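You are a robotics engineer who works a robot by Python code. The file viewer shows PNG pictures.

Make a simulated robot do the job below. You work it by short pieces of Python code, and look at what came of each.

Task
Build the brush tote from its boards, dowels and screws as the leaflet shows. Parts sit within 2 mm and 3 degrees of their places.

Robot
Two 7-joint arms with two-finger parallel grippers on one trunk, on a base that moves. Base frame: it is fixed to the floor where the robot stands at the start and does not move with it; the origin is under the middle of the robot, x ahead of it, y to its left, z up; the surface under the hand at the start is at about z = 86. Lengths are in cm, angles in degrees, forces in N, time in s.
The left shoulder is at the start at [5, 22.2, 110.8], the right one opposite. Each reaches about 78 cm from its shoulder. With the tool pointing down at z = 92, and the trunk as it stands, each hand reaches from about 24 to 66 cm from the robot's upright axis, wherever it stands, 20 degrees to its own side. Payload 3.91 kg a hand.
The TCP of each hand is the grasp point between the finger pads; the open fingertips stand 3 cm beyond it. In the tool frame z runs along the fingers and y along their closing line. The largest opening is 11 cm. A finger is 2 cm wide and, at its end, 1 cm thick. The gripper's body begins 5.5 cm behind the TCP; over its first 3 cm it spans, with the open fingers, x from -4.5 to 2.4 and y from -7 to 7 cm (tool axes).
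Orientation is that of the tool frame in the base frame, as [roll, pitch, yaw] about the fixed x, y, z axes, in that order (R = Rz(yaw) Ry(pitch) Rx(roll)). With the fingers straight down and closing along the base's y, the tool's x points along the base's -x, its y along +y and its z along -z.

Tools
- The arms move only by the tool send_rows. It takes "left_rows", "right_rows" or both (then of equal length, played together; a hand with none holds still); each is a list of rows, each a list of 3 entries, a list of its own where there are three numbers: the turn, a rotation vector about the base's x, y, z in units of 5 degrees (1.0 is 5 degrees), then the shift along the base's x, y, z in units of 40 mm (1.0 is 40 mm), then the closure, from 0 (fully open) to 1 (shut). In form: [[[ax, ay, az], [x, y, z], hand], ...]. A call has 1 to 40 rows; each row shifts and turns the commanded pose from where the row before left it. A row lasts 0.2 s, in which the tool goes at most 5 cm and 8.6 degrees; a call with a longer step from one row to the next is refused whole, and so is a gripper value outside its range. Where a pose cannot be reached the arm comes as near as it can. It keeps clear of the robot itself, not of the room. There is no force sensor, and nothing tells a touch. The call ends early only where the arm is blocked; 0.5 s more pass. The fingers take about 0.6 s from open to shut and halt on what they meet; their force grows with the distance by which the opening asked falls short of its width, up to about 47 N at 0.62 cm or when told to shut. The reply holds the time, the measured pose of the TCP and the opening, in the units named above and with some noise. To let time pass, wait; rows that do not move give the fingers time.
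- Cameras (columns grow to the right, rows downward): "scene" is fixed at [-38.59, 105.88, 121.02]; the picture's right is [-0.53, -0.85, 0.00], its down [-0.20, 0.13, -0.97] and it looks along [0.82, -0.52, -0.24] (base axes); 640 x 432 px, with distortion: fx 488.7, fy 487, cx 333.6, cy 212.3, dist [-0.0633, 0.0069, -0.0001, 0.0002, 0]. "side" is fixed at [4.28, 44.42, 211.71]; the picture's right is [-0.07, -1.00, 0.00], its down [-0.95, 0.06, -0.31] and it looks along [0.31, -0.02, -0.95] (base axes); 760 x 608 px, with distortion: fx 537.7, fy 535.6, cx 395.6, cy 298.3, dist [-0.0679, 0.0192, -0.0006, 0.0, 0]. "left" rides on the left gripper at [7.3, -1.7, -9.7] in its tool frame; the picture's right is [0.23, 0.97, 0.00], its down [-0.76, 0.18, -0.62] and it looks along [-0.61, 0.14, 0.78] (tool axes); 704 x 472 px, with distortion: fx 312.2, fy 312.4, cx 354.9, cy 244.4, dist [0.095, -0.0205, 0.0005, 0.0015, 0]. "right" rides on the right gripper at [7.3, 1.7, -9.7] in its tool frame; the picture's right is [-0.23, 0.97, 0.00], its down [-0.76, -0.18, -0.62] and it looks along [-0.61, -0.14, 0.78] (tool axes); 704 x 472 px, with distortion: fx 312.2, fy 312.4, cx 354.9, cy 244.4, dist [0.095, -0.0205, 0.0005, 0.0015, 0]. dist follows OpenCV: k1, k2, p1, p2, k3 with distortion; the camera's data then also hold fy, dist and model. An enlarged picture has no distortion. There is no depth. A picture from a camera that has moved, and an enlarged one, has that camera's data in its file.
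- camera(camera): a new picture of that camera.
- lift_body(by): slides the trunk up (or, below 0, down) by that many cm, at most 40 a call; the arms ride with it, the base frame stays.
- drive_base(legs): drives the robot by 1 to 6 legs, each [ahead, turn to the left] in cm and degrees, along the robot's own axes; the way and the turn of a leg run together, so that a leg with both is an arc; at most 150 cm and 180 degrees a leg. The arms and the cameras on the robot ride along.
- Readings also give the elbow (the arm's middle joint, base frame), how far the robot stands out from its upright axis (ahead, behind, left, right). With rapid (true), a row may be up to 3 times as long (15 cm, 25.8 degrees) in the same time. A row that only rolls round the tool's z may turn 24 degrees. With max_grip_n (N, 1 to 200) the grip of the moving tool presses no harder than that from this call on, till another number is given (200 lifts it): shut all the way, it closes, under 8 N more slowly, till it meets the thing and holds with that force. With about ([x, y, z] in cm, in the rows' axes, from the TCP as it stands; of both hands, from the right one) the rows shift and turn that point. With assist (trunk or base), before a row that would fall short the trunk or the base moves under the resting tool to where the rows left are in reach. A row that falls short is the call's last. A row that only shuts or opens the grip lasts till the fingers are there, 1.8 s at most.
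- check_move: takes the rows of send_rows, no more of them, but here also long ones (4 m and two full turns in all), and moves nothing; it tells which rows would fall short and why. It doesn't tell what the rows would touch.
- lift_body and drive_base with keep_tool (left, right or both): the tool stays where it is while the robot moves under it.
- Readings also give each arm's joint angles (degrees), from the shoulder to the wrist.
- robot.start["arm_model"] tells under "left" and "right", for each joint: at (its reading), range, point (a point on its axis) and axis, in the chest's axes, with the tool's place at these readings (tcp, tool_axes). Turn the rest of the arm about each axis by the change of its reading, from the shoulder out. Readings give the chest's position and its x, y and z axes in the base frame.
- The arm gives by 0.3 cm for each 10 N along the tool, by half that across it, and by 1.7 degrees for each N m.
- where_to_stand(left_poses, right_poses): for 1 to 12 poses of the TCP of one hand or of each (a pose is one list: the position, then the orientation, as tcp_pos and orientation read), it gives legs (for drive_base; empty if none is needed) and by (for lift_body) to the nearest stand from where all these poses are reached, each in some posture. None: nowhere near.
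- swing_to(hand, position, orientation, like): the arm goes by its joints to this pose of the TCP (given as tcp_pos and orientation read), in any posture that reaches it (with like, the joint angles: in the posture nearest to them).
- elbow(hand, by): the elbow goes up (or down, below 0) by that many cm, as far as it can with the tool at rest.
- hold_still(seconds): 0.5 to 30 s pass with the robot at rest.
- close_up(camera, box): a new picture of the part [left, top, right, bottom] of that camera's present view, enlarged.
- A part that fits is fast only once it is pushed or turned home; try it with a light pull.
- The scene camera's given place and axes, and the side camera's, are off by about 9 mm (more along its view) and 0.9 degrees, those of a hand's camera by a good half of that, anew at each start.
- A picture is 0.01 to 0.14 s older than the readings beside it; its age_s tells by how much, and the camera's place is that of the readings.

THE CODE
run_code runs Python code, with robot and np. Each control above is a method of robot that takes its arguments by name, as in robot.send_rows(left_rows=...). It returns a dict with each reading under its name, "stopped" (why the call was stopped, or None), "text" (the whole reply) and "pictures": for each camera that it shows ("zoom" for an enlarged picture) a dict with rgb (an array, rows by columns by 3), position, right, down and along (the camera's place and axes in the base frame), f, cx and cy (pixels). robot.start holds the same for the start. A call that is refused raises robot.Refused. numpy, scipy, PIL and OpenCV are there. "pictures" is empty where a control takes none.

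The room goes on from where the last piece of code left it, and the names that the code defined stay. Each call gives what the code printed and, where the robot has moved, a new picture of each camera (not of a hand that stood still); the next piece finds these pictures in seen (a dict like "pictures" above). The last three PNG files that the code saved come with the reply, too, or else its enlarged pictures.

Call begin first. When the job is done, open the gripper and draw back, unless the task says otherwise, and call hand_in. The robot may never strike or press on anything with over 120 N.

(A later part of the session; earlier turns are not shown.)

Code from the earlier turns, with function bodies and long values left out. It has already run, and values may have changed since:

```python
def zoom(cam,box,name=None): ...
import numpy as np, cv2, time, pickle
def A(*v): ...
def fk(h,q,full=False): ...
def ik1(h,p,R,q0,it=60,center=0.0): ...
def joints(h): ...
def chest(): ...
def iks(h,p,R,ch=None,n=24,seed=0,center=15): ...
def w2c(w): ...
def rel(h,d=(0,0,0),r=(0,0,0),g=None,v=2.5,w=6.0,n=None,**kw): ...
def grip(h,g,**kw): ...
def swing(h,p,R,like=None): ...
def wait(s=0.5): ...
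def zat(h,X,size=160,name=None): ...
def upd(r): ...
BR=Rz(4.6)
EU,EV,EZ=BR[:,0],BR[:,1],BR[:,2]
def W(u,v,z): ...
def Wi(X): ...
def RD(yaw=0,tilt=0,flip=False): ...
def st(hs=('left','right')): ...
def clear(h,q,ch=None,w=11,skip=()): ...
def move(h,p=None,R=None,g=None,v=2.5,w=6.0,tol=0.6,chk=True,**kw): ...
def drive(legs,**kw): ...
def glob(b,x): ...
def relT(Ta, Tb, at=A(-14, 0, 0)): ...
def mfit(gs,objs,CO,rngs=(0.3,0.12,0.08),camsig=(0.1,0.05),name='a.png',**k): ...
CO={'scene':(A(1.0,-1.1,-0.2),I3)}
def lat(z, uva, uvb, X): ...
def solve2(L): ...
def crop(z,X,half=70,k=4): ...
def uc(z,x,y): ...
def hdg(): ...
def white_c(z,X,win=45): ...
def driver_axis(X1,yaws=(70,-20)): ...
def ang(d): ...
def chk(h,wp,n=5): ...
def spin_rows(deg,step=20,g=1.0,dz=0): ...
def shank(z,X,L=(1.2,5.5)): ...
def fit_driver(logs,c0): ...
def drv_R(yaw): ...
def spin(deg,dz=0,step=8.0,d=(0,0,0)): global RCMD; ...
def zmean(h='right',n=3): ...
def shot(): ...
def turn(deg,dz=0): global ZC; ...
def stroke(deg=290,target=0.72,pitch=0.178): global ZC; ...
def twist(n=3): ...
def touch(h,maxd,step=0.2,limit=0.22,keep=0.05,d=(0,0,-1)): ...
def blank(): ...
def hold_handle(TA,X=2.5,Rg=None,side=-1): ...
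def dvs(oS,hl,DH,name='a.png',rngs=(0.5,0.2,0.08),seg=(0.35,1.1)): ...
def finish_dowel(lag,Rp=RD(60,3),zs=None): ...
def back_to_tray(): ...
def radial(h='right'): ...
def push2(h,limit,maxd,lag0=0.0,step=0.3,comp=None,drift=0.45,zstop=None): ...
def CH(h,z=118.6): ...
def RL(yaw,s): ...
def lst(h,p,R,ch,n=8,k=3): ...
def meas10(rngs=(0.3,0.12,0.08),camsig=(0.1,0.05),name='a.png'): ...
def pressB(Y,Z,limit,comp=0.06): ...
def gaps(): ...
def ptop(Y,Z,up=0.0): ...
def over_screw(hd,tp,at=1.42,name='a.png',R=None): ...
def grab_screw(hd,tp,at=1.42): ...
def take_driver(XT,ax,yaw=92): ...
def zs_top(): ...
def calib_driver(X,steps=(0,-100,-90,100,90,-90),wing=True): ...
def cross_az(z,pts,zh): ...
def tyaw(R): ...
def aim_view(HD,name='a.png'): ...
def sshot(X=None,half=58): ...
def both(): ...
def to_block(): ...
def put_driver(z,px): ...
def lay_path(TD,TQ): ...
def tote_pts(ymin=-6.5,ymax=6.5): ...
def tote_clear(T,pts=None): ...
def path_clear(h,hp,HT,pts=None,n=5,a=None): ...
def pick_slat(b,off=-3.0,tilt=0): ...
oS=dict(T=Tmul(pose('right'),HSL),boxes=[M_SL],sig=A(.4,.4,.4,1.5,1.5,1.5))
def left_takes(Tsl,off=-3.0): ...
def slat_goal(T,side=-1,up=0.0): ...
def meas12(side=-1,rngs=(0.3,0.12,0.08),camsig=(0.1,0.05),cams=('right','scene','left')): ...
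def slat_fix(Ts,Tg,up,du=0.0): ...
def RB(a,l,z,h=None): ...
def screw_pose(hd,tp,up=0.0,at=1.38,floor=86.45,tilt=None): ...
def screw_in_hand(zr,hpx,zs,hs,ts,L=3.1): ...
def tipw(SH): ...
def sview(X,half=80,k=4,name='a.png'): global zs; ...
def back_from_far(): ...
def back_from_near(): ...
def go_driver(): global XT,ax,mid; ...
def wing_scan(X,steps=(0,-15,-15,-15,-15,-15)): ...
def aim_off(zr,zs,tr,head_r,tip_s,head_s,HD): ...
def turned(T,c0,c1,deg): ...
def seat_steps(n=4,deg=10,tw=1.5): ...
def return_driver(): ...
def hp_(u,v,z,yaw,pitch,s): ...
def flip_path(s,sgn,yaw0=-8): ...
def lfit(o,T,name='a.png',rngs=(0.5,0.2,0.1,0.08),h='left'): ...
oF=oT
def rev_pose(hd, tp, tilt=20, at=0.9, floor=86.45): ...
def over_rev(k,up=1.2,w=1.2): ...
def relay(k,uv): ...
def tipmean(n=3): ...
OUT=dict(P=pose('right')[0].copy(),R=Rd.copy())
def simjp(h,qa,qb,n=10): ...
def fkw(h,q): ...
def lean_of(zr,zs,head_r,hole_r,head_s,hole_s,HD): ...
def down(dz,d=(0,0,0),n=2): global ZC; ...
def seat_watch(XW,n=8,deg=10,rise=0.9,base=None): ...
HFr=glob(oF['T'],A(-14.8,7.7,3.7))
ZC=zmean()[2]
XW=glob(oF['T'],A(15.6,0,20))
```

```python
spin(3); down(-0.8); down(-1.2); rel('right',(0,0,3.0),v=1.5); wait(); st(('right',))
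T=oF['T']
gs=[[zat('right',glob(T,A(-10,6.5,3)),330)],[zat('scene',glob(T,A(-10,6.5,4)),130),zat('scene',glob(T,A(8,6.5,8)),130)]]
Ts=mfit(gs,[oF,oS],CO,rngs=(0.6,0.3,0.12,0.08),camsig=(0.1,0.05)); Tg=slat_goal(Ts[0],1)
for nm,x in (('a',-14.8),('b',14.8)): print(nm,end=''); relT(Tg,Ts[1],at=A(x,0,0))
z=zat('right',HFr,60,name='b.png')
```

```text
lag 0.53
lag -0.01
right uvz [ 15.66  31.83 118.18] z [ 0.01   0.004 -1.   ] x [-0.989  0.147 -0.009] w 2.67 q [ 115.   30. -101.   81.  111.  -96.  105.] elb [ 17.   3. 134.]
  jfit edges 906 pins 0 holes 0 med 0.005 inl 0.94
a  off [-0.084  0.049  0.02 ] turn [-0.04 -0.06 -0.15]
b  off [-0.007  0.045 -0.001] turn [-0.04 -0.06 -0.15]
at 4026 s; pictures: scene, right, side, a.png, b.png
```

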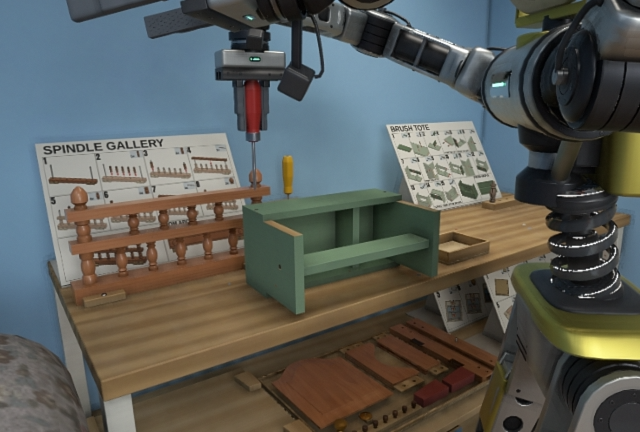

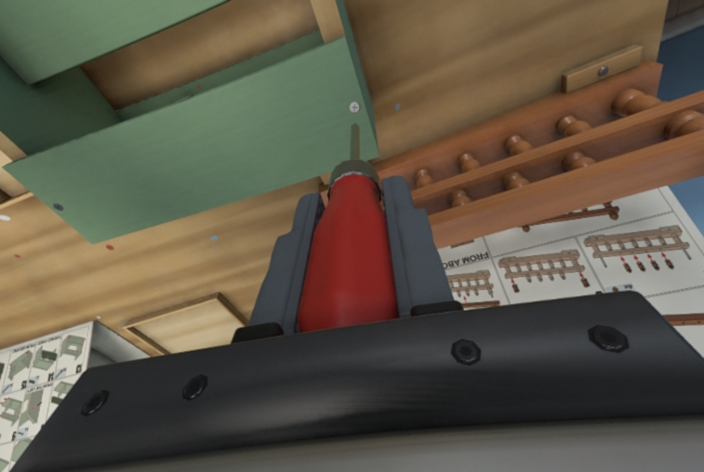

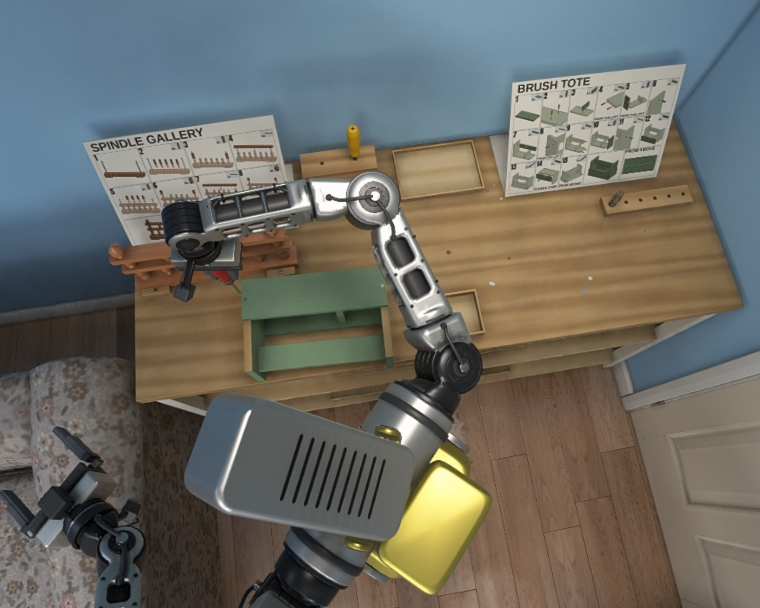

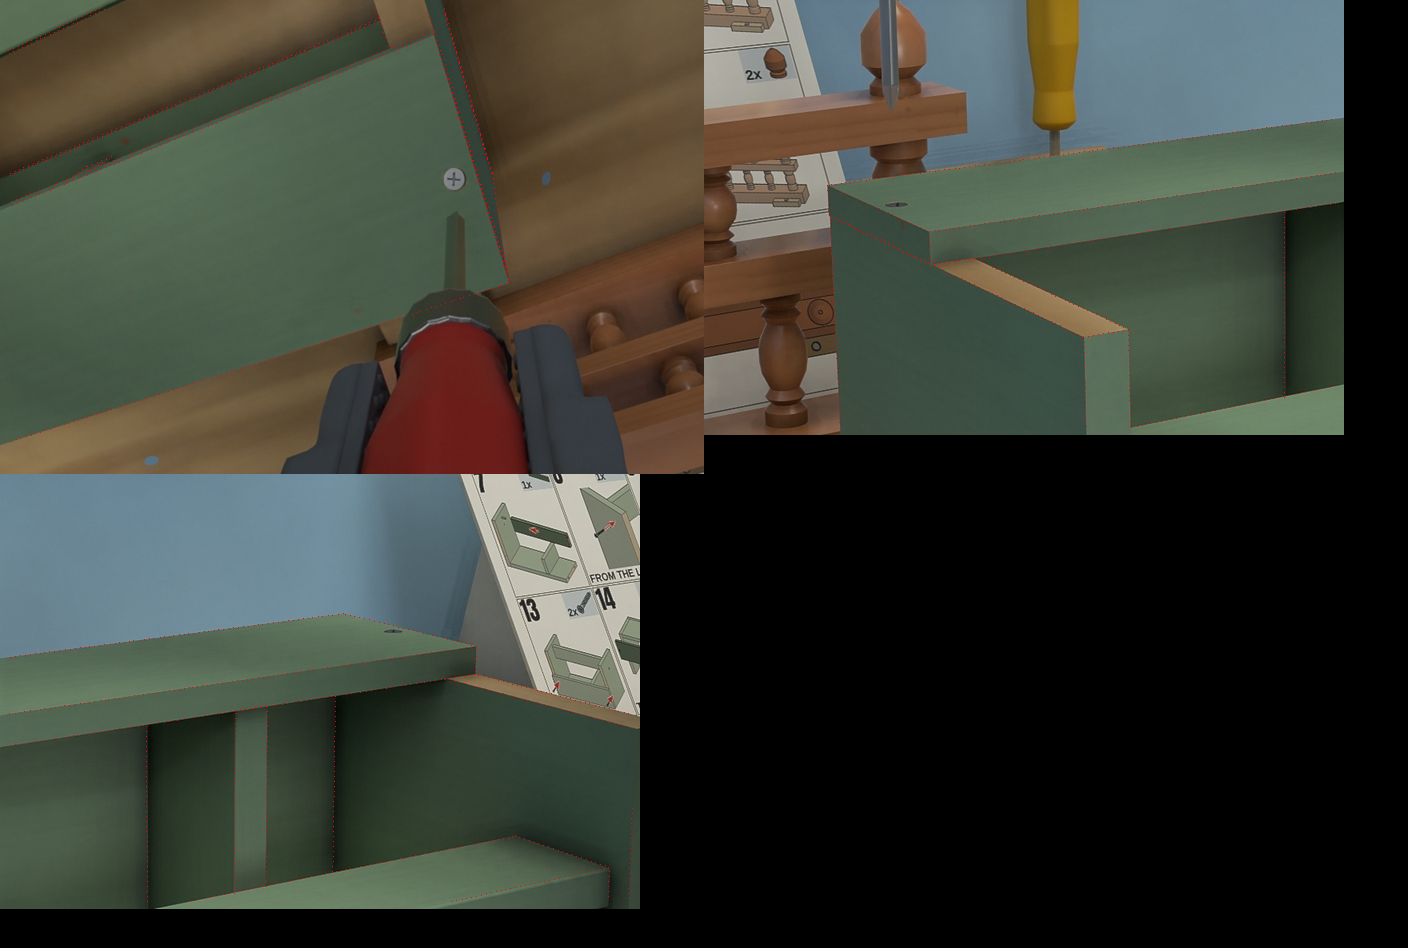

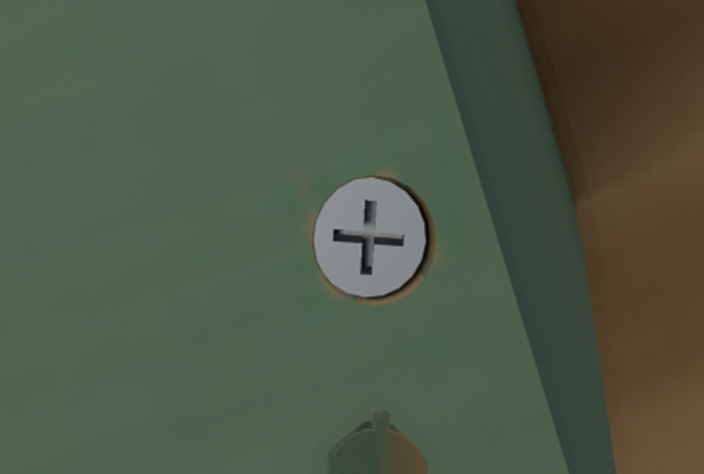

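```python
oF['T']=Ts[0]; oS['T']=Ts[1]; TF6=Ts[0]; TS6=Ts[1]
print(Wi(OUT['P']), OUT['R'].round(3), Wi(TF6[0]))
rel('right',(0,0,1.8),v=1.5)
z,Hx=return_driver(); st()
```

```text
[ 51.315  12.968 108.299] [[ 0.114 -0.993  0.04 ]
 [-0.993 -0.115 -0.023]
 [ 0.027 -0.037 -0.999]] [18.5   16.974 93.691]
right hand would fall short: row 10, 11, 12, 13, 14, 15 (row 10: joint 6 at its end (1 is at the shoulder); short by 0.8 cm and 0.0 degrees; another posture of the arm reaches the last pose; with assist the robot looks for a place from which the rows are in reach)
Traceback (most recent call last):
  File "code462", line 4, in <module>
    z,Hx=return_driver(); st()
         ~~~~~~~~~~~~~^^
  File "code375", line 3, in return_driver
    assert chk('right',wp)
           ~~~^^^^^^^^^^^^
AssertionError
at 4027 s; pictures: scene, right, side
```

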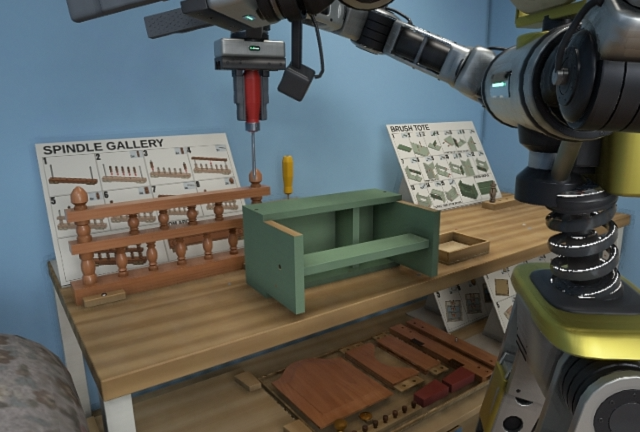

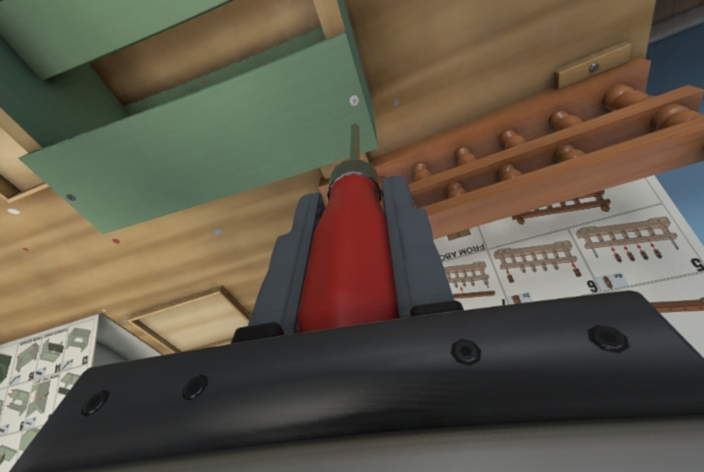

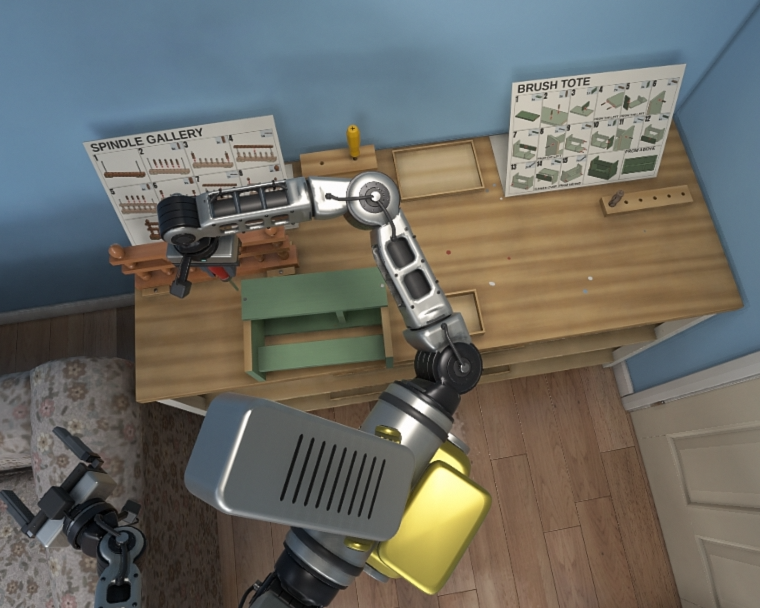

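```python
st(('right',))
for wp in ([(W(18.5,21,120),RD(50,2)),(W(22,12,119.5),RD(50,3)),(W(28,0,117),RD(45,5)),(W(29,-26,114),RD(40,3))],
           [(W(18.5,21,120),RD(50,2)),(W(22,12,119.5),RD(50,3)),(W(31,0,115),RD(45,5)),(W(30,-26,114),RD(40,3))]):
    if chk('right',wp): break
blank()
```

```text
right uvz [ 15.92  31.93 120.07] z [ 0.01   0.004 -1.   ] x [-0.989  0.147 -0.009] w 2.67 q [ 117.   29. -100.   79.  112.  -98.  104.] elb [ 17.   3. 134.]
every row is in reach
at 4027 s; pictures: scene, side, c.png
```

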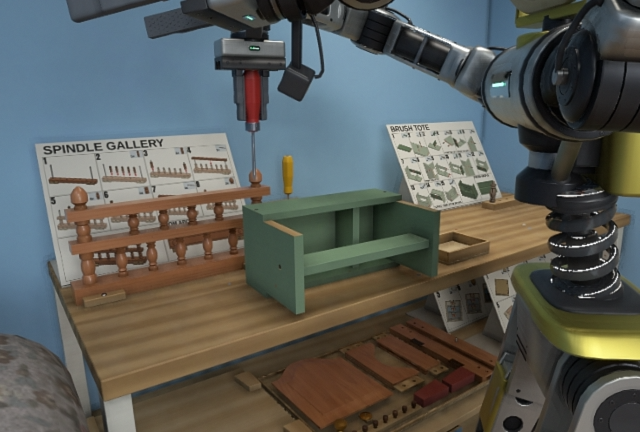

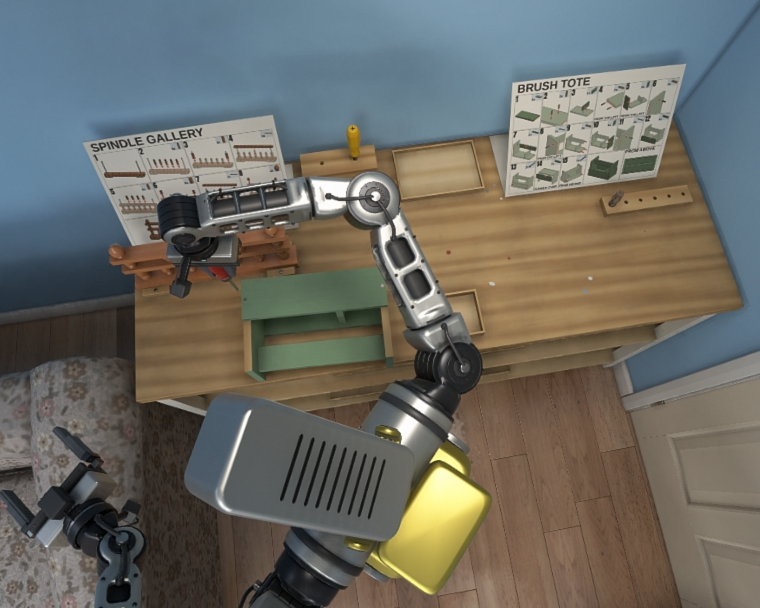

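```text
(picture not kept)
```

```python
for P_,R_ in wp: move('right',P_,R_,v=3,w=8)
wait(); st(('right',)); drive([[0,80-hdg()]]); st()
z,Hx=to_block(); st(('right',))
```

```text
right uvz [ 28.84 -25.83 114.18] z [ 0.044  0.033 -0.998] x [-0.767 -0.639 -0.055] w 2.67 q [  81.  121.  -67.   91.   96. -102.  -21.] elb [  1. -34. 125.]
robot [-28.6   5.9 122.5] 80.10000000000001 None
left uvz [-47.72  55.94 128.41] z [ 0.179  0.969 -0.173] x [-0.024 -0.171 -0.985] w 10.48 q [  3. 143.   2. 138.  14. -38. 133.] elb [-67.  19. 146.]
right uvz [ 36.89  11.06 113.98] z [ 0.018  0.051 -0.999] x [-0.285 -0.957 -0.054] w 2.67 q [  81.  121.  -67.   91.   96. -102.  -21.] elb [ 18. -11. 125.]
hole [51.86 12.21 92.8 ] (np.float64(0.3446320555792467), 0.012157068627579287, 0.75) aim [52.1  12.34 92.8 ] tip z 94.8
right uvz [ 51.39  13.02 108.27] z [ 0.039 -0.024 -0.999] x [ 0.033 -0.999  0.025] w 2.67 q [ 76.  90. -59.  34.  73. -98. -69.] elb [ 24.   4. 123.]
at 4041 s; pictures: scene, right, left, side, a.png
```

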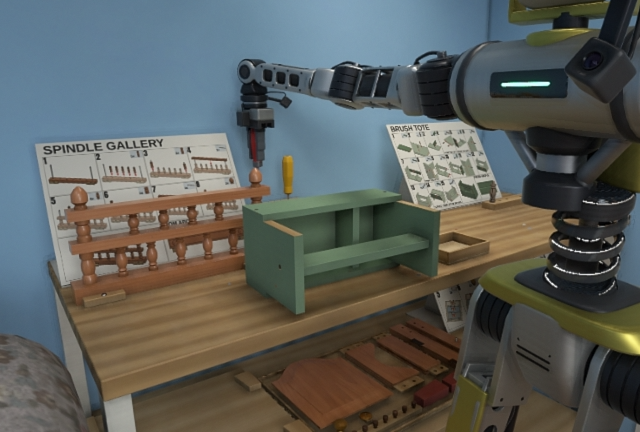

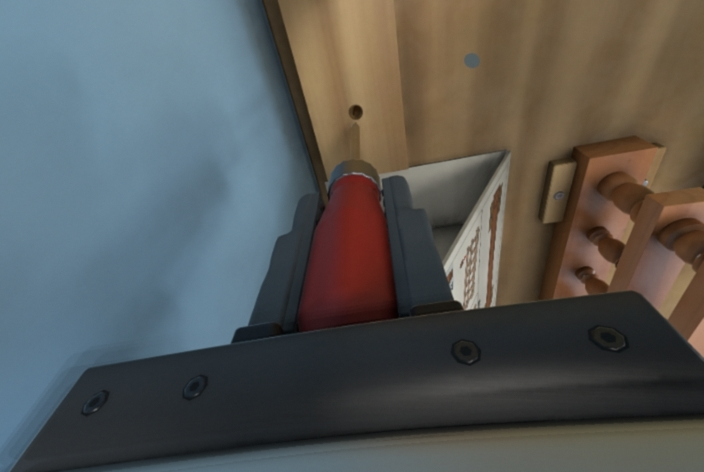

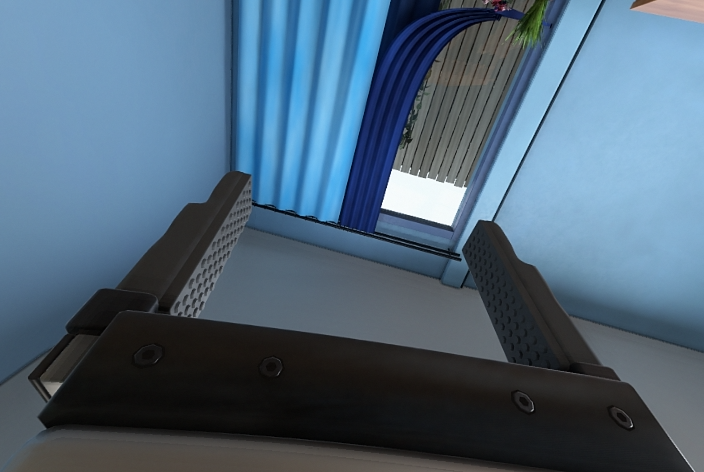

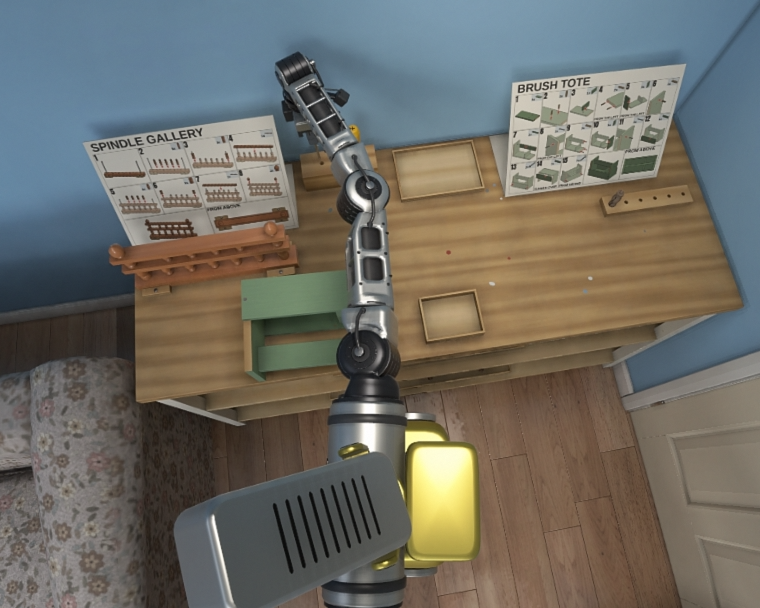

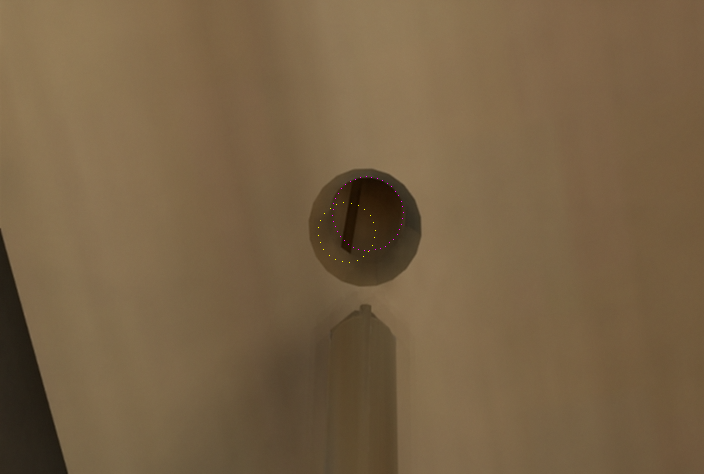

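```python
ok=put_driver(z,(358,228)); print(ok); st(('right',))
zat('side',W(52,8,98),120,name='a.png')
```

```text
press (sent,lag): [(0.4, 0.01), (0.8, 0.08), (1.2, -0.03), (1.6, 0.1), (2.0, 0.14)] side [-0.04  0.05 -0.  ]
touch: sent 1.75 lag 0.30
right uvz [ 51.51  12.6  100.11] z [ 0.03  -0.024 -0.999] x [ 0.032 -0.999  0.025] w 2.67 q [ 62.  89. -73.  31.  98. -83. -70.] elb [ 24.   4. 122.]
True
right uvz [ 51.73  12.53 109.79] z [ 0.042 -0.019 -0.999] x [ 0.032 -0.999  0.02 ] w 4.94 q [  79.   88.  -52.   31.   65. -101.  -72.] elb [ 24.   5. 123.]
at 4055 s; pictures: scene, right, side, a.png
```

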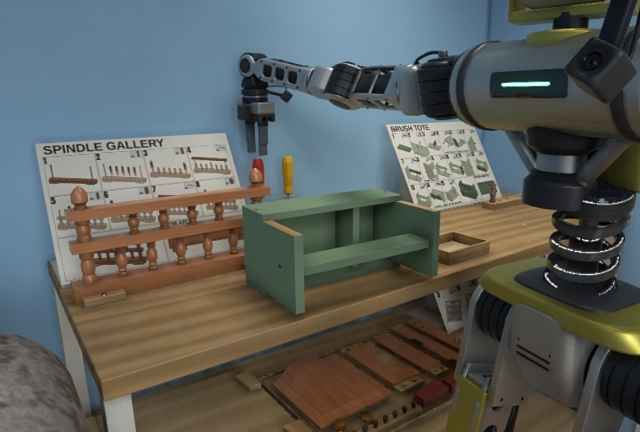

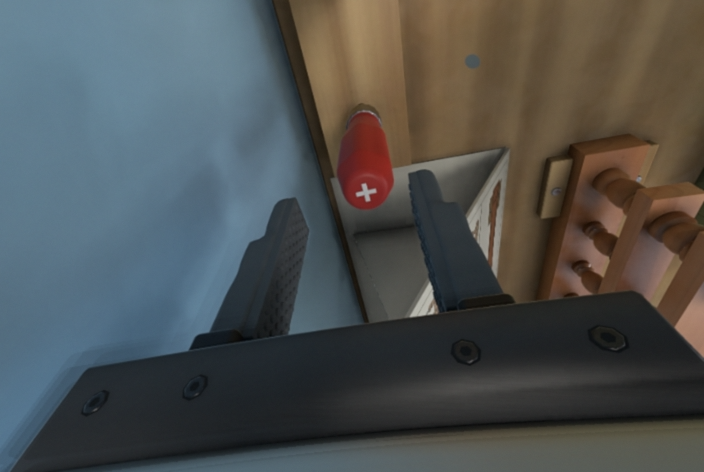

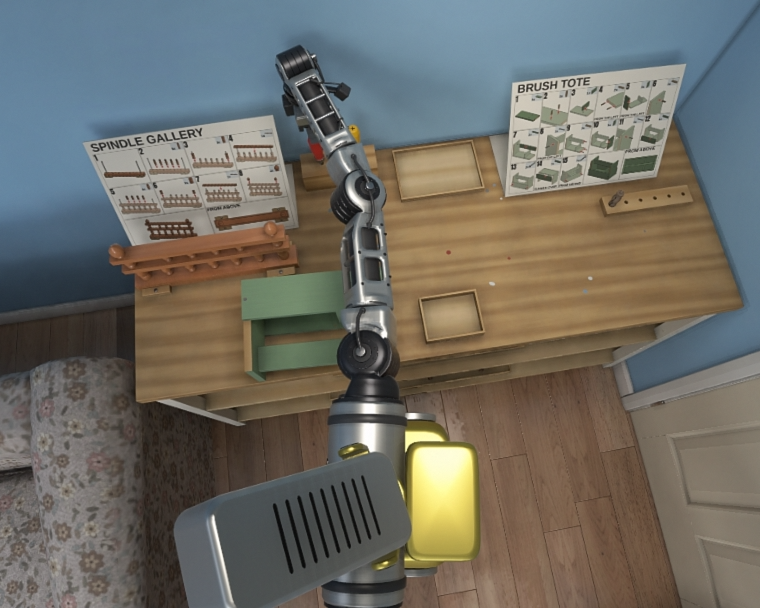

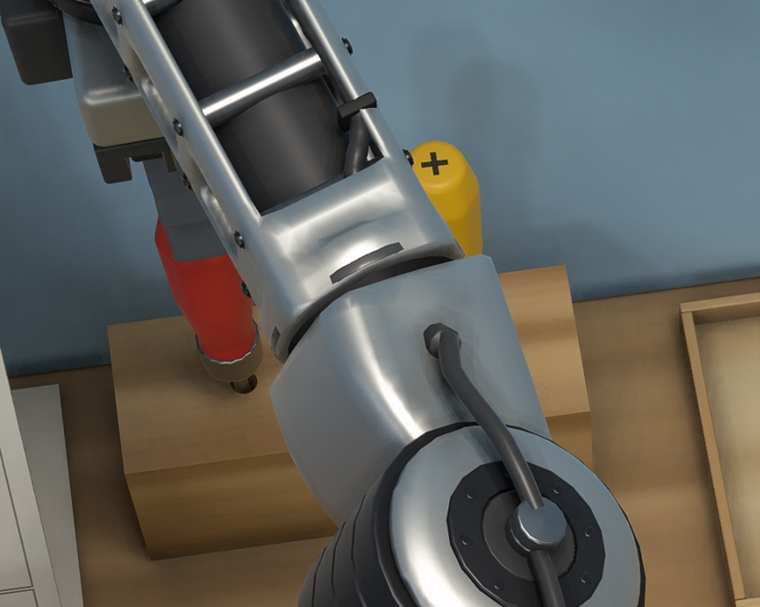

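```python
move('right',W(46,10,114),RD(85,5),v=2); move('right',W(36,6,115),RD(80,8),g=0.0,v=2.5); wait()
drive([[0,35-hdg()]]); st()
z=zoom('side',[500,60,700,200],name='a.png')
```

```text
robot [-28.6   5.9 122.4] 35.3 None
left uvz [ -6.66  54.88 128.36] z [ 0.813  0.557 -0.171] x [-0.138 -0.101 -0.985] w 10.48 q [  3. 143.   2. 138.  14. -38. 133.] elb [-47.  42. 146.]
right uvz [ 17.13 -39.76 114.97] z [ 0.115  0.088 -0.99 ] x [-0.812 -0.566 -0.144] w 10.98 q [  83.  130.  -67.   92.  101. -100.  -35.] elb [-12. -39. 126.]
at 4062 s; pictures: scene, right, left, side, a.png
```

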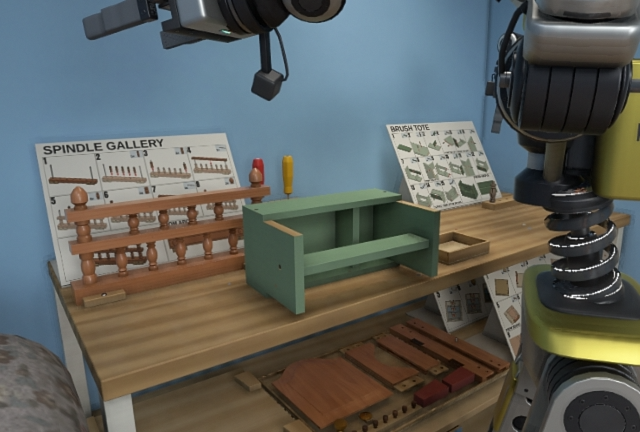

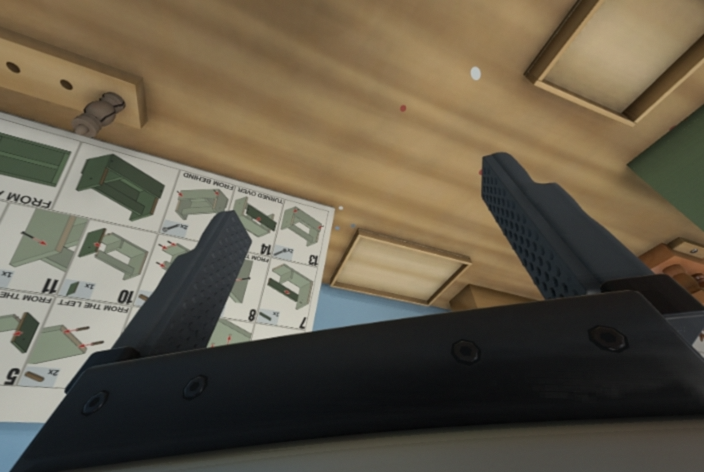

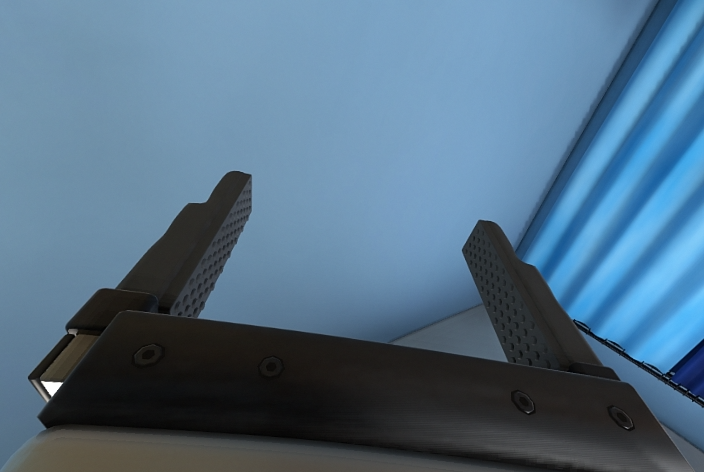

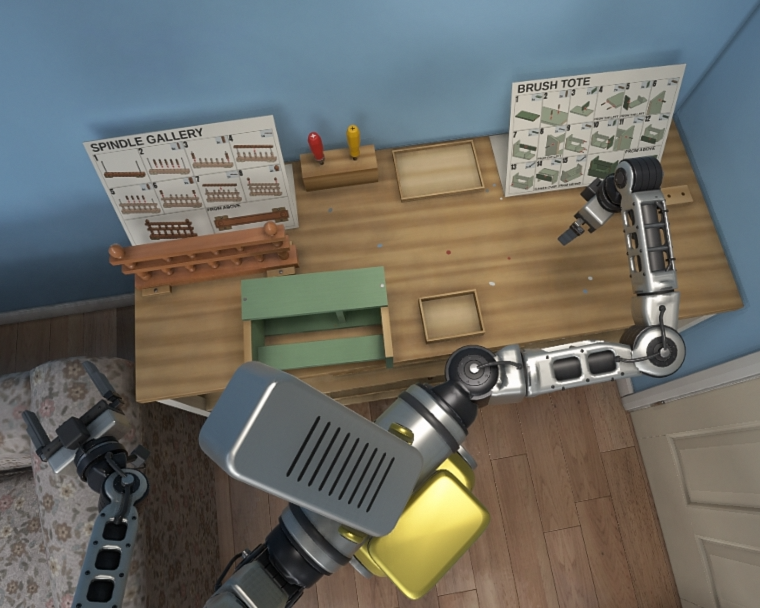

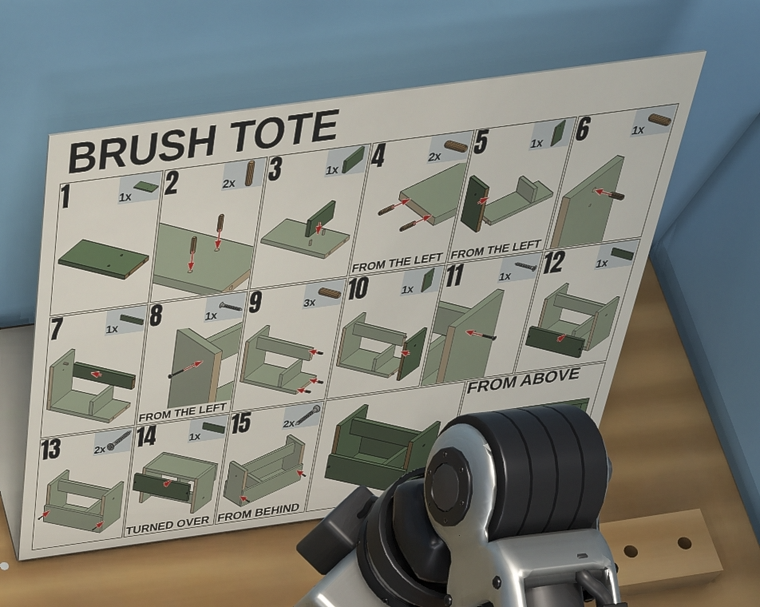

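```python
wp=[(W(24,-24,112),RD(70,25))]
if chk('right',wp):
    move('right',*wp[0],v=3,w=8); wait()
    drive([[0,8-hdg()]],keep_tool='right'); st()
    wp=[(W(24,-22,110),RD(100,45))]
    if chk('right',wp): move('right',*wp[0],v=3,w=8); wait()
    drive([[-15,0]]); st()
```

```text
every row is in reach
robot [-28.6   5.9 122.4] 7.9 None
left uvz [ 13.32  39.27 128.29] z [ 0.979  0.116 -0.17 ] x [-0.169 -0.024 -0.985] w 10.48 q [  3. 143.   2. 138.  14. -38. 133.] elb [-28.  46. 146.]
right uvz [ 24.06 -24.23 112.03] z [ 0.143  0.396 -0.907] x [-0.312 -0.852 -0.421] w 10.98 q [ 89.  70. -75.  86. 106. -86. -45.] elb [ -5. -41. 122.]
every row is in reach
robot [-43.6   3.9 122.3] 7.800000000000001 None
left uvz [ -1.58  37.12 128.44] z [ 0.978  0.117 -0.17 ] x [-0.169 -0.024 -0.985] w 10.48 q [  3. 143.   2. 138.  14. -38. 133.] elb [-43.  45. 146.]
right uvz [  8.97 -24.03 109.96] z [-0.115  0.696 -0.709] x [ 0.123 -0.698 -0.705] w 10.98 q [ 79.  63. -70.  68. 126. -94. -84.] elb [-17. -41. 120.]
at 4073 s; pictures: scene, right, left, side
```

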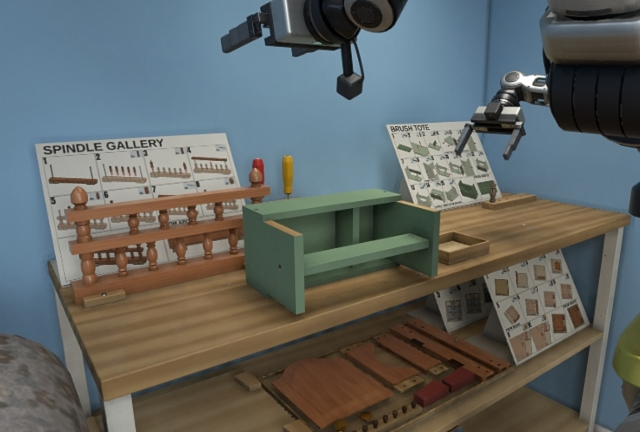

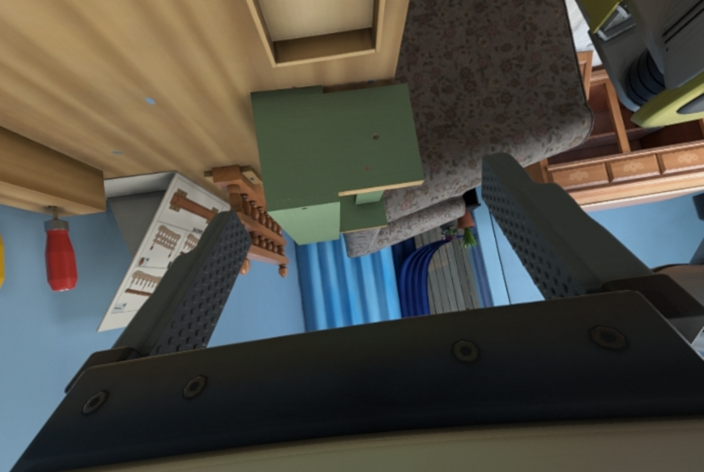

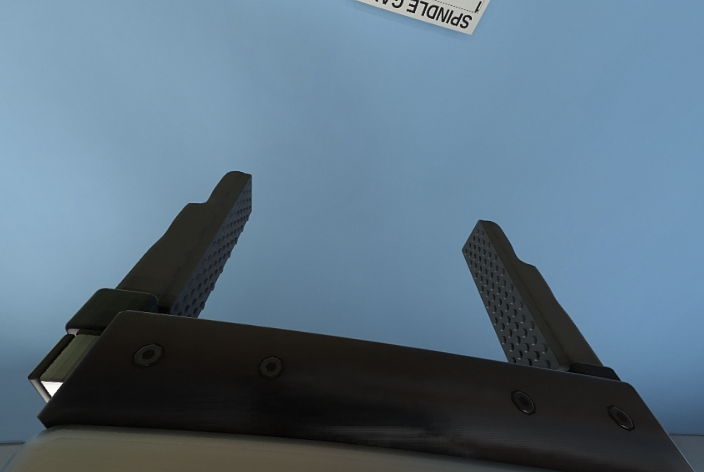

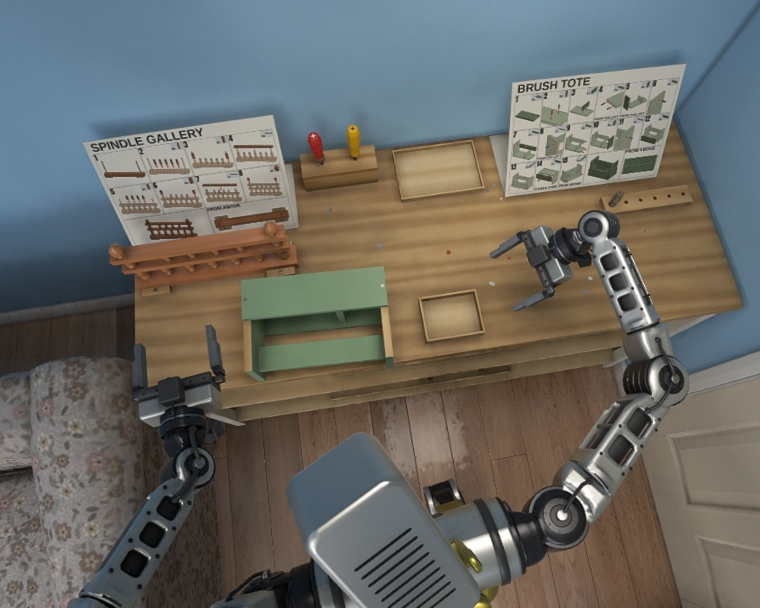

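```python
T=oF['T']; yawT=np.degrees(np.arctan2(-T[1][:,2]@EV,-T[1][:,2]@EU)); print('yaw',yawT)
def tp(X,Z,dz=0,pitch=0):
    p=Wi(glob(T,A(X,0,Z))); return hp_(p[0],p[1],93.85+dz,yawT,pitch,1)
wpA=[hp_(-3,34,114,0,0,1),tp(0.3,27,5),tp(0.3,24.5)]
wpB=[tp(0.3,15.4),tp(0.3,15.4,2.5)]
p=Wi(wpB[0][0]); print(p)
wpC=[hp_(p[0],p[1],99.5,yawT,8,1),hp_(2,18,105,yawT,30,1),hp_(3,18.5,107.5,yawT,60,1),hp_(5,18.5,107.5,yawT,90,1),hp_(11.5,18,102.3,0,90,1)]
print(chk('left',wpA)); print(chk('left',wpA+wpB+wpC,n=4))
blank()
```

```text
yaw -2.9365009159604982
[ 3.105 17.463 93.85 ]
left hand would fall short: row 3, 4, 8, 9, 10, 11, 12, 13, 14, 15 (row 3: joint 4 at its end (1 is at the shoulder); short by 2.5 cm and 15.0 degrees; another posture of the arm reaches the last pose; with assist the robot looks for a place from which the rows are in reach)
False
left hand would fall short: row 2, 3, 6, 7, 8, 9, 10, 11, 12, 13, 14, 15, 16, 17, 18, 19, 20, 21, 22, 23, 24, 25, 26, 27, 28, 29, 30, 31, 32, 33, 34, 35, 36, 37, 38, 39, 40 (row 2: joint 4 at its end (1 is at the shoulder); short by 1.3 cm and 8.0 degrees; another posture of the arm reaches the last
False
at 4073 s; pictures: scene, side, c.png
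```

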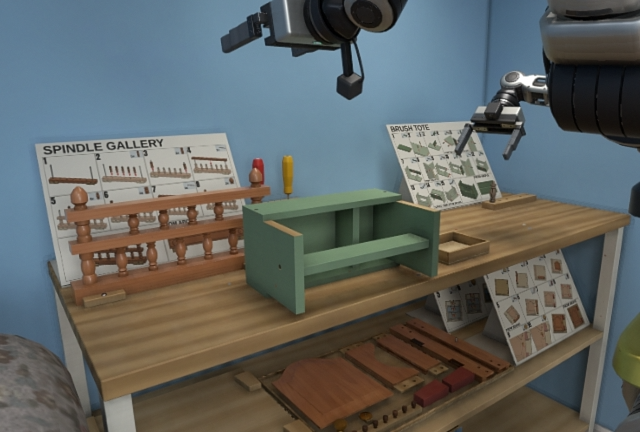

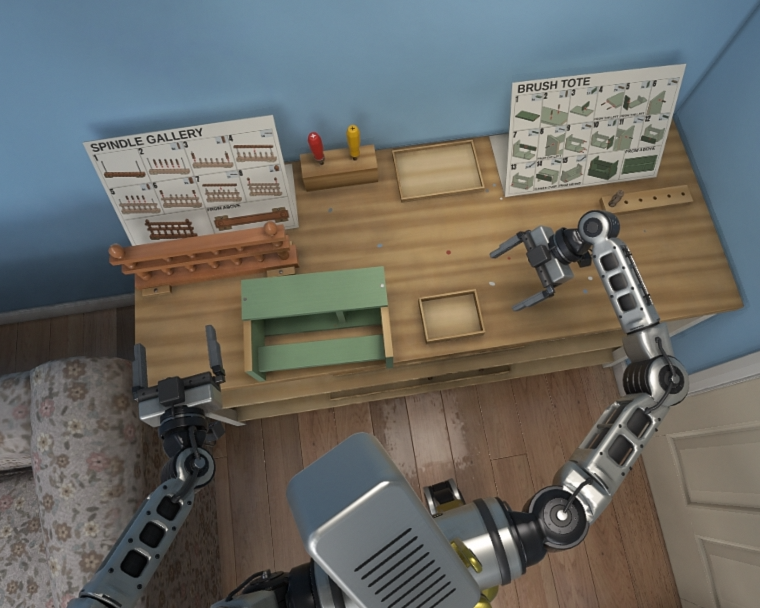

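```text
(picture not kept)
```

```python
for nm,ps in (('Z27',tp(0.3,27,5)),('Z24',tp(0.3,24.5)),('grasp',wpB[0]),('c1',wpC[1]),('c3',wpC[3]),('down',wpC[4])):
    s=iks('left',*ps,n=14); print(nm)
    for x in s[:4]: print('  %.0f'%x[0],x[1].round(0),Wi(x[2]).round(0))
blank()
```

```text
Z27
  14 [ 29.  44. -90. 130. -62. -77.   3.] [-33.  47. 102.]
  14 [-11.  31. -47. 130. -69. -45. -13.] [-47.  40.  96.]
  14 [ -35.   -7.  -18.  130.   -4.   -8. -102.] [-56.  20.  97.]
  7 [ -38.  -16.  -14.  130. -131.   12.   20.] [-56.  16.  99.]
Z24
  27 [ 34.  40. -96. 117. -62. -77.  14.] [-31.  46. 102.]
  27 [ -9.  27. -46. 117. -77. -41.  -1.] [-46.  38.  95.]
  16 [ -29.   -7.  -16.  117.    7.   -0. -111.] [-54.  21.  96.]
  15 [ -29.   -8.  -15.  117. -107.    1.    3.] [-54.  20.  96.]
grasp
  40 [ 40.  34. -89. 104. -54. -66.  16.] [-27.  44. 103.]
  17 [-10.  -6. -17. 104. -47.  -7. -52.] [-44.  22.  93.]
  17 [  55.   32. -108.  104.  133.   77. -155.] [-22.  43. 107.]
  12 [ -12.  -11.  -13.  104.   -2.   -5. -101.] [-45.  20.  93.]
c1
  16 [ 18.   8. -31. 128.  -7. -83. -67.] [-31.  31.  95.]
  16 [ 60.  38. -76. 128.  11. -81. -17.] [-23.  46. 110.]
  4 [ 114.   25. -133.  128. -160.   68. -148.] [-18.  41. 132.]
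c3
  33 [ 107.   20. -108.   80.  -72.   82.  135.] [-15.  39. 130.]
  26 [100.  21. -96.  80.  99. -89. -43.] [-15.  39. 127.]
down
  32 [  95.    9. -103.   55.  -79.   83.  126.] [-13.  33. 124.]
  24 [ 87.  10. -86.  55.  86. -91. -53.] [-13.  34. 121.]
  2 [  66.   -2.  -35.   55.   34. -113.  -66.] [-14.  28. 112.]
at 4073 s; pictures: c.png
```

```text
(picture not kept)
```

```python
qa=np.array(joints('left'))
PA=hp_(0,32,112,-10,15,1)
s=iks('left',*PA,n=20)
for x in s[:6]: print('  %.0f'%x[0],x[1].round(0),Wi(x[2]).round(0))
def simjp2(h,qa,qb,n=10):
    ch=chest()
    for t in np.linspace(0,1,n+1):
        q=qa+(qb-qa)*t; o=fk(h,q,full=True); Pw=ch[0]+ch[1]@o[0]; Rw=ch[1]@o[1]
        print('%.1f'%t,Wi(Pw).round(1),'z',(BR.T@Rw[:,2]).round(2),'elb',Wi(ch[0]+ch[1]@o[2][3]).round(0),clear(h,q))
c=[x[1] for x in s if x[1][5]<0]; qb=c[0]; simjp2('left',qa,qb)
blank()
```

```text
8 [   9.   39.   -4.  136. -150.   58.  110.] [-39.  46. 100.]
  8 [   9.   19.    5.  136. -149.   68.   90.] [-37.  37.  95.]
  8 [-39. 122.  16. 136. -17. -44.  37.] [-33.  53. 134.]
  8 [ 79.  78. -92. 136.   5. -41.  -7.] [-38.  56. 121.]
  8 [ 57.  77. -67. 136.   8. -42. -15.] [-38.  56. 118.]
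  8 [  9.  19.   5. 136.  31. -68. -91.] [-37.  37.  95.]
0.0 [ -1.6  37.1 128.2] z [ 0.98  0.11 -0.18] elb [-43.  44. 146.] (23.8, 'asm', 11)
0.1 [ -0.9  36.3 126.4] z [ 0.98  0.08 -0.2 ] elb [-42.  45. 145.] (22.3, 'asm', 11)
0.2 [ -0.4  35.6 124.7] z [ 0.98  0.04 -0.21] elb [-40.  46. 145.] (20.9, 'asm', 11)
0.3 [  0.   34.9 122.9] z [ 0.97  0.   -0.23] elb [-39.  47. 144.] (19.3, 'asm', 12)
0.4 [  0.3  34.3 121.2] z [ 0.97 -0.03 -0.24] elb [-38.  48. 142.] (16.8, 'asm', 12)
0.5 [  0.5  33.7 119.6] z [ 0.97 -0.06 -0.25] elb [-36.  49. 141.] (14.5, 'asm', 12)
0.6 [  0.6  33.2 118. ] z [ 0.96 -0.09 -0.25] elb [-36.  50. 140.] (12.3, 'asm', 12)
0.7 [  0.6  32.8 116.4] z [ 0.96 -0.12 -0.26] elb [-35.  51. 138.] (10.3, 'asm', 12)
0.8 [  0.5  32.4 114.9] z [ 0.96 -0.14 -0.26] elb [-34.  52. 137.] (8.5, 'asm', 12)
0.9 [  0.3  32.2 113.4] z [ 0.95 -0.15 -0.26] elb [-34.  52. 135.] (6.8, 'asm', 12)
1.0 [ -0.  32. 112.] z [ 0.95 -0.17 -0.26] elb [-33.  53. 134.] (5.3, 'asm', 12)
at 4073 s; pictures: c.png
```

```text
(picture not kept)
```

```python
PA=hp_(-1,33,116,-8,15,1)
s=iks('left',*PA,n=24)
for x in s[:10]: print('  %.0f'%x[0],x[1].round(0),Wi(x[2]).round(0))
ch=chest(); 
q,*rest=ik1('left',ch[1].T@(PA[0]-ch[0]),ch[1].T@PA[1],A(40,55,-55,136,10,-55,-25)); print(np.round(q),rest)
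qb=np.array(q); simjp2('left',qa,qb)
blank()
```

```text
5 [  24.   69.  -21.  139. -153.   51.  143.] [-39.  55. 113.]
  5 [  15.   30.    3.  139. -147.   72.  102.] [-35.  43.  98.]
  5 [-26. 118.  13. 139.  -5. -40.  27.] [-37.  53. 135.]
  5 [ 88.  81. -92. 139.  17. -43. -13.] [-39.  56. 122.]
  5 [ 16.  23.   6. 139.  32. -76. -84.] [-34.  39.  96.]
  5 [ 40.  77. -40. 139.  23. -47. -27.] [-39.  56. 117.]
  5 [ 15.  48.  -4. 139.  33. -62. -61.] [-38.  49. 103.]
  5 [ 22.  67. -19. 139.  28. -52. -40.] [-39.  54. 112.]
[ 44.  78. -45. 139.  22. -46. -25.] [True]
0.0 [ -1.6  37.1 128.2] z [ 0.98  0.11 -0.18] elb [-43.  44. 146.] (23.8, 'asm', 11)
0.1 [ -2.5  40.1 128.3] z [ 0.97  0.16 -0.16] elb [-45.  47. 144.] (24.3, 'asm', 11)
0.2 [ -3.3  42.5 127.6] z [ 0.97  0.2  -0.15] elb [-46.  49. 141.] (24.9, 'asm', 11)
0.3 [ -3.9  44.1 126.4] z [ 0.96  0.22 -0.16] elb [-47.  51. 138.] (24.1, 'asm', 12)
0.4 [ -4.2  45.  124.8] z [ 0.96  0.22 -0.17] elb [-48.  53. 135.] (22.2, 'asm', 12)
0.5 [ -4.1  45.  123. ] z [ 0.96  0.2  -0.19] elb [-48.  54. 132.] (20.1, 'asm', 12)
0.6 [ -3.8  44.1 121.2] z [ 0.96  0.16 -0.21] elb [-47.  55. 129.] (17.7, 'asm', 12)
0.7 [ -3.1  42.4 119.5] z [ 0.97  0.11 -0.23] elb [-46.  56. 126.] (15.2, 'asm', 12)
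0.8 [ -2.4  40.  118. ] z [ 0.97  0.04 -0.24] elb [-44.  56. 123.] (12.8, 'asm', 12)
0.9 [ -1.6  36.8 116.8] z [ 0.97 -0.04 -0.25] elb [-42.  56. 120.] (10.7, 'asm', 12)
1.0 [ -1.  33. 116.] z [ 0.96 -0.13 -0.26] elb [-39.  56. 118.] (9.3, 'asm', 12)
at 4073 s; pictures: c.png
```

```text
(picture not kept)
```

```python
try: swing('left',*PA,like=qb)
except Exception as e: print('ERR',e)
wait(); st(('left',))
if joints('left')[1]<90:
    upd(robot.elbow(hand='left',by=-9)); st(('left',))
    wpA=[tp(0.3,25,12,10),tp(0.3,26,4,3),tp(0.3,24.5)]
    print(chk('left',wpA)); print(chk('left',wpA+wpB+wpC,n=4))
```

```text
left uvz [ -0.99  33.04 116.14] z [ 0.958 -0.133 -0.255] x [0.138 0.99  0.002] w 10.48 q [ 38.  77. -40. 139.  21. -46. -26.] elb [-39.  56. 118.]
left uvz [ -1.19  33.13 115.95] z [ 0.957 -0.133 -0.257] x [0.138 0.99  0.002] w 10.48 q [ 17.  61. -12. 139.  29. -54. -47.] elb [-39.  53. 110.]
left hand would fall short: row 2, 3, 4, 5 (row 2: joint 4 at its end (1 is at the shoulder); short by 2.4 cm and 1.0 degrees; another posture of the arm reaches the last pose; with assist the robot looks for a place from which the rows are in reach)
False
left hand would fall short: row 2, 3, 4 (row 2: joint 4 at its end (1 is at the shoulder); short by 4.4 cm and 2.0 degrees; another posture of the arm reaches the last pose; with assist the robot looks for a place from which the rows are in reach)
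False
at 4078 s; pictures: scene, left, side
```

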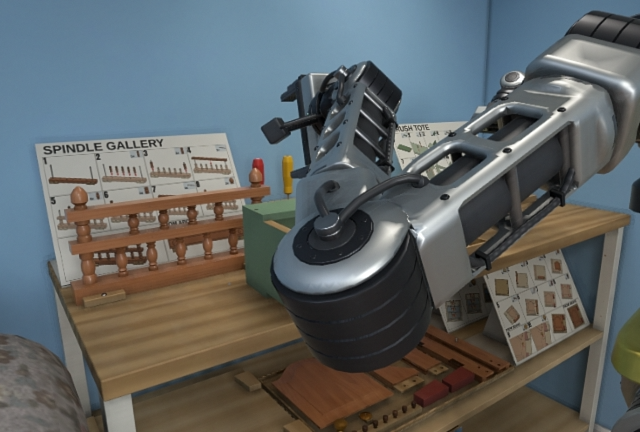

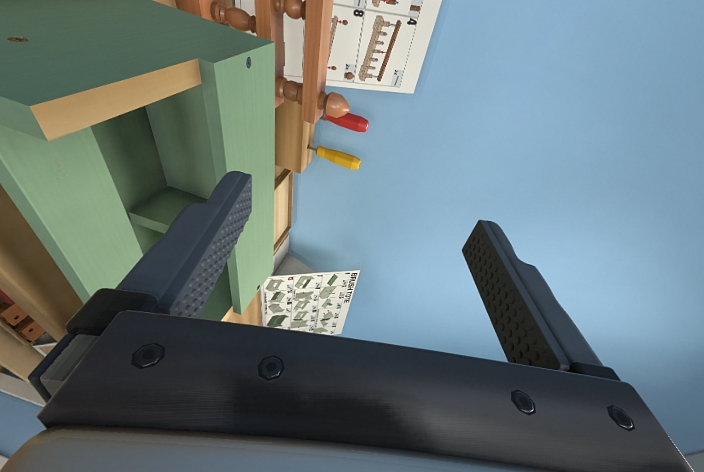

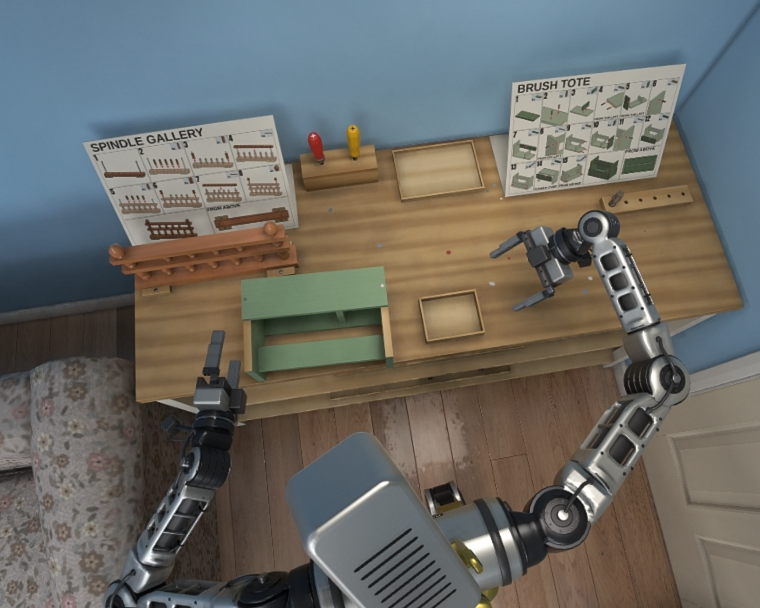

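```python
grip('left',w2c(4.5))
wpA=[hp_(-1,32,113,-8,-8,1),hp_(-2,23,108,-6,-10,1),hp_(-5,18,100,-3,-4,1),tp(0.3,24.5)]
okA=chk('left',wpA); print(chk('left',wpA+wpB+wpC,n=3))
print([Wi(w[0]).round(1) for w in wpA]); blank()
```

```text
every row is in reach
every row is in reach
True
[array([ -1.,  32., 113.]), array([ -2.,  23., 108.]), array([ -5.,  18., 100.]), array([-6. , 17.9, 93.8])]
at 4079 s; pictures: scene, left, side, c.png
```

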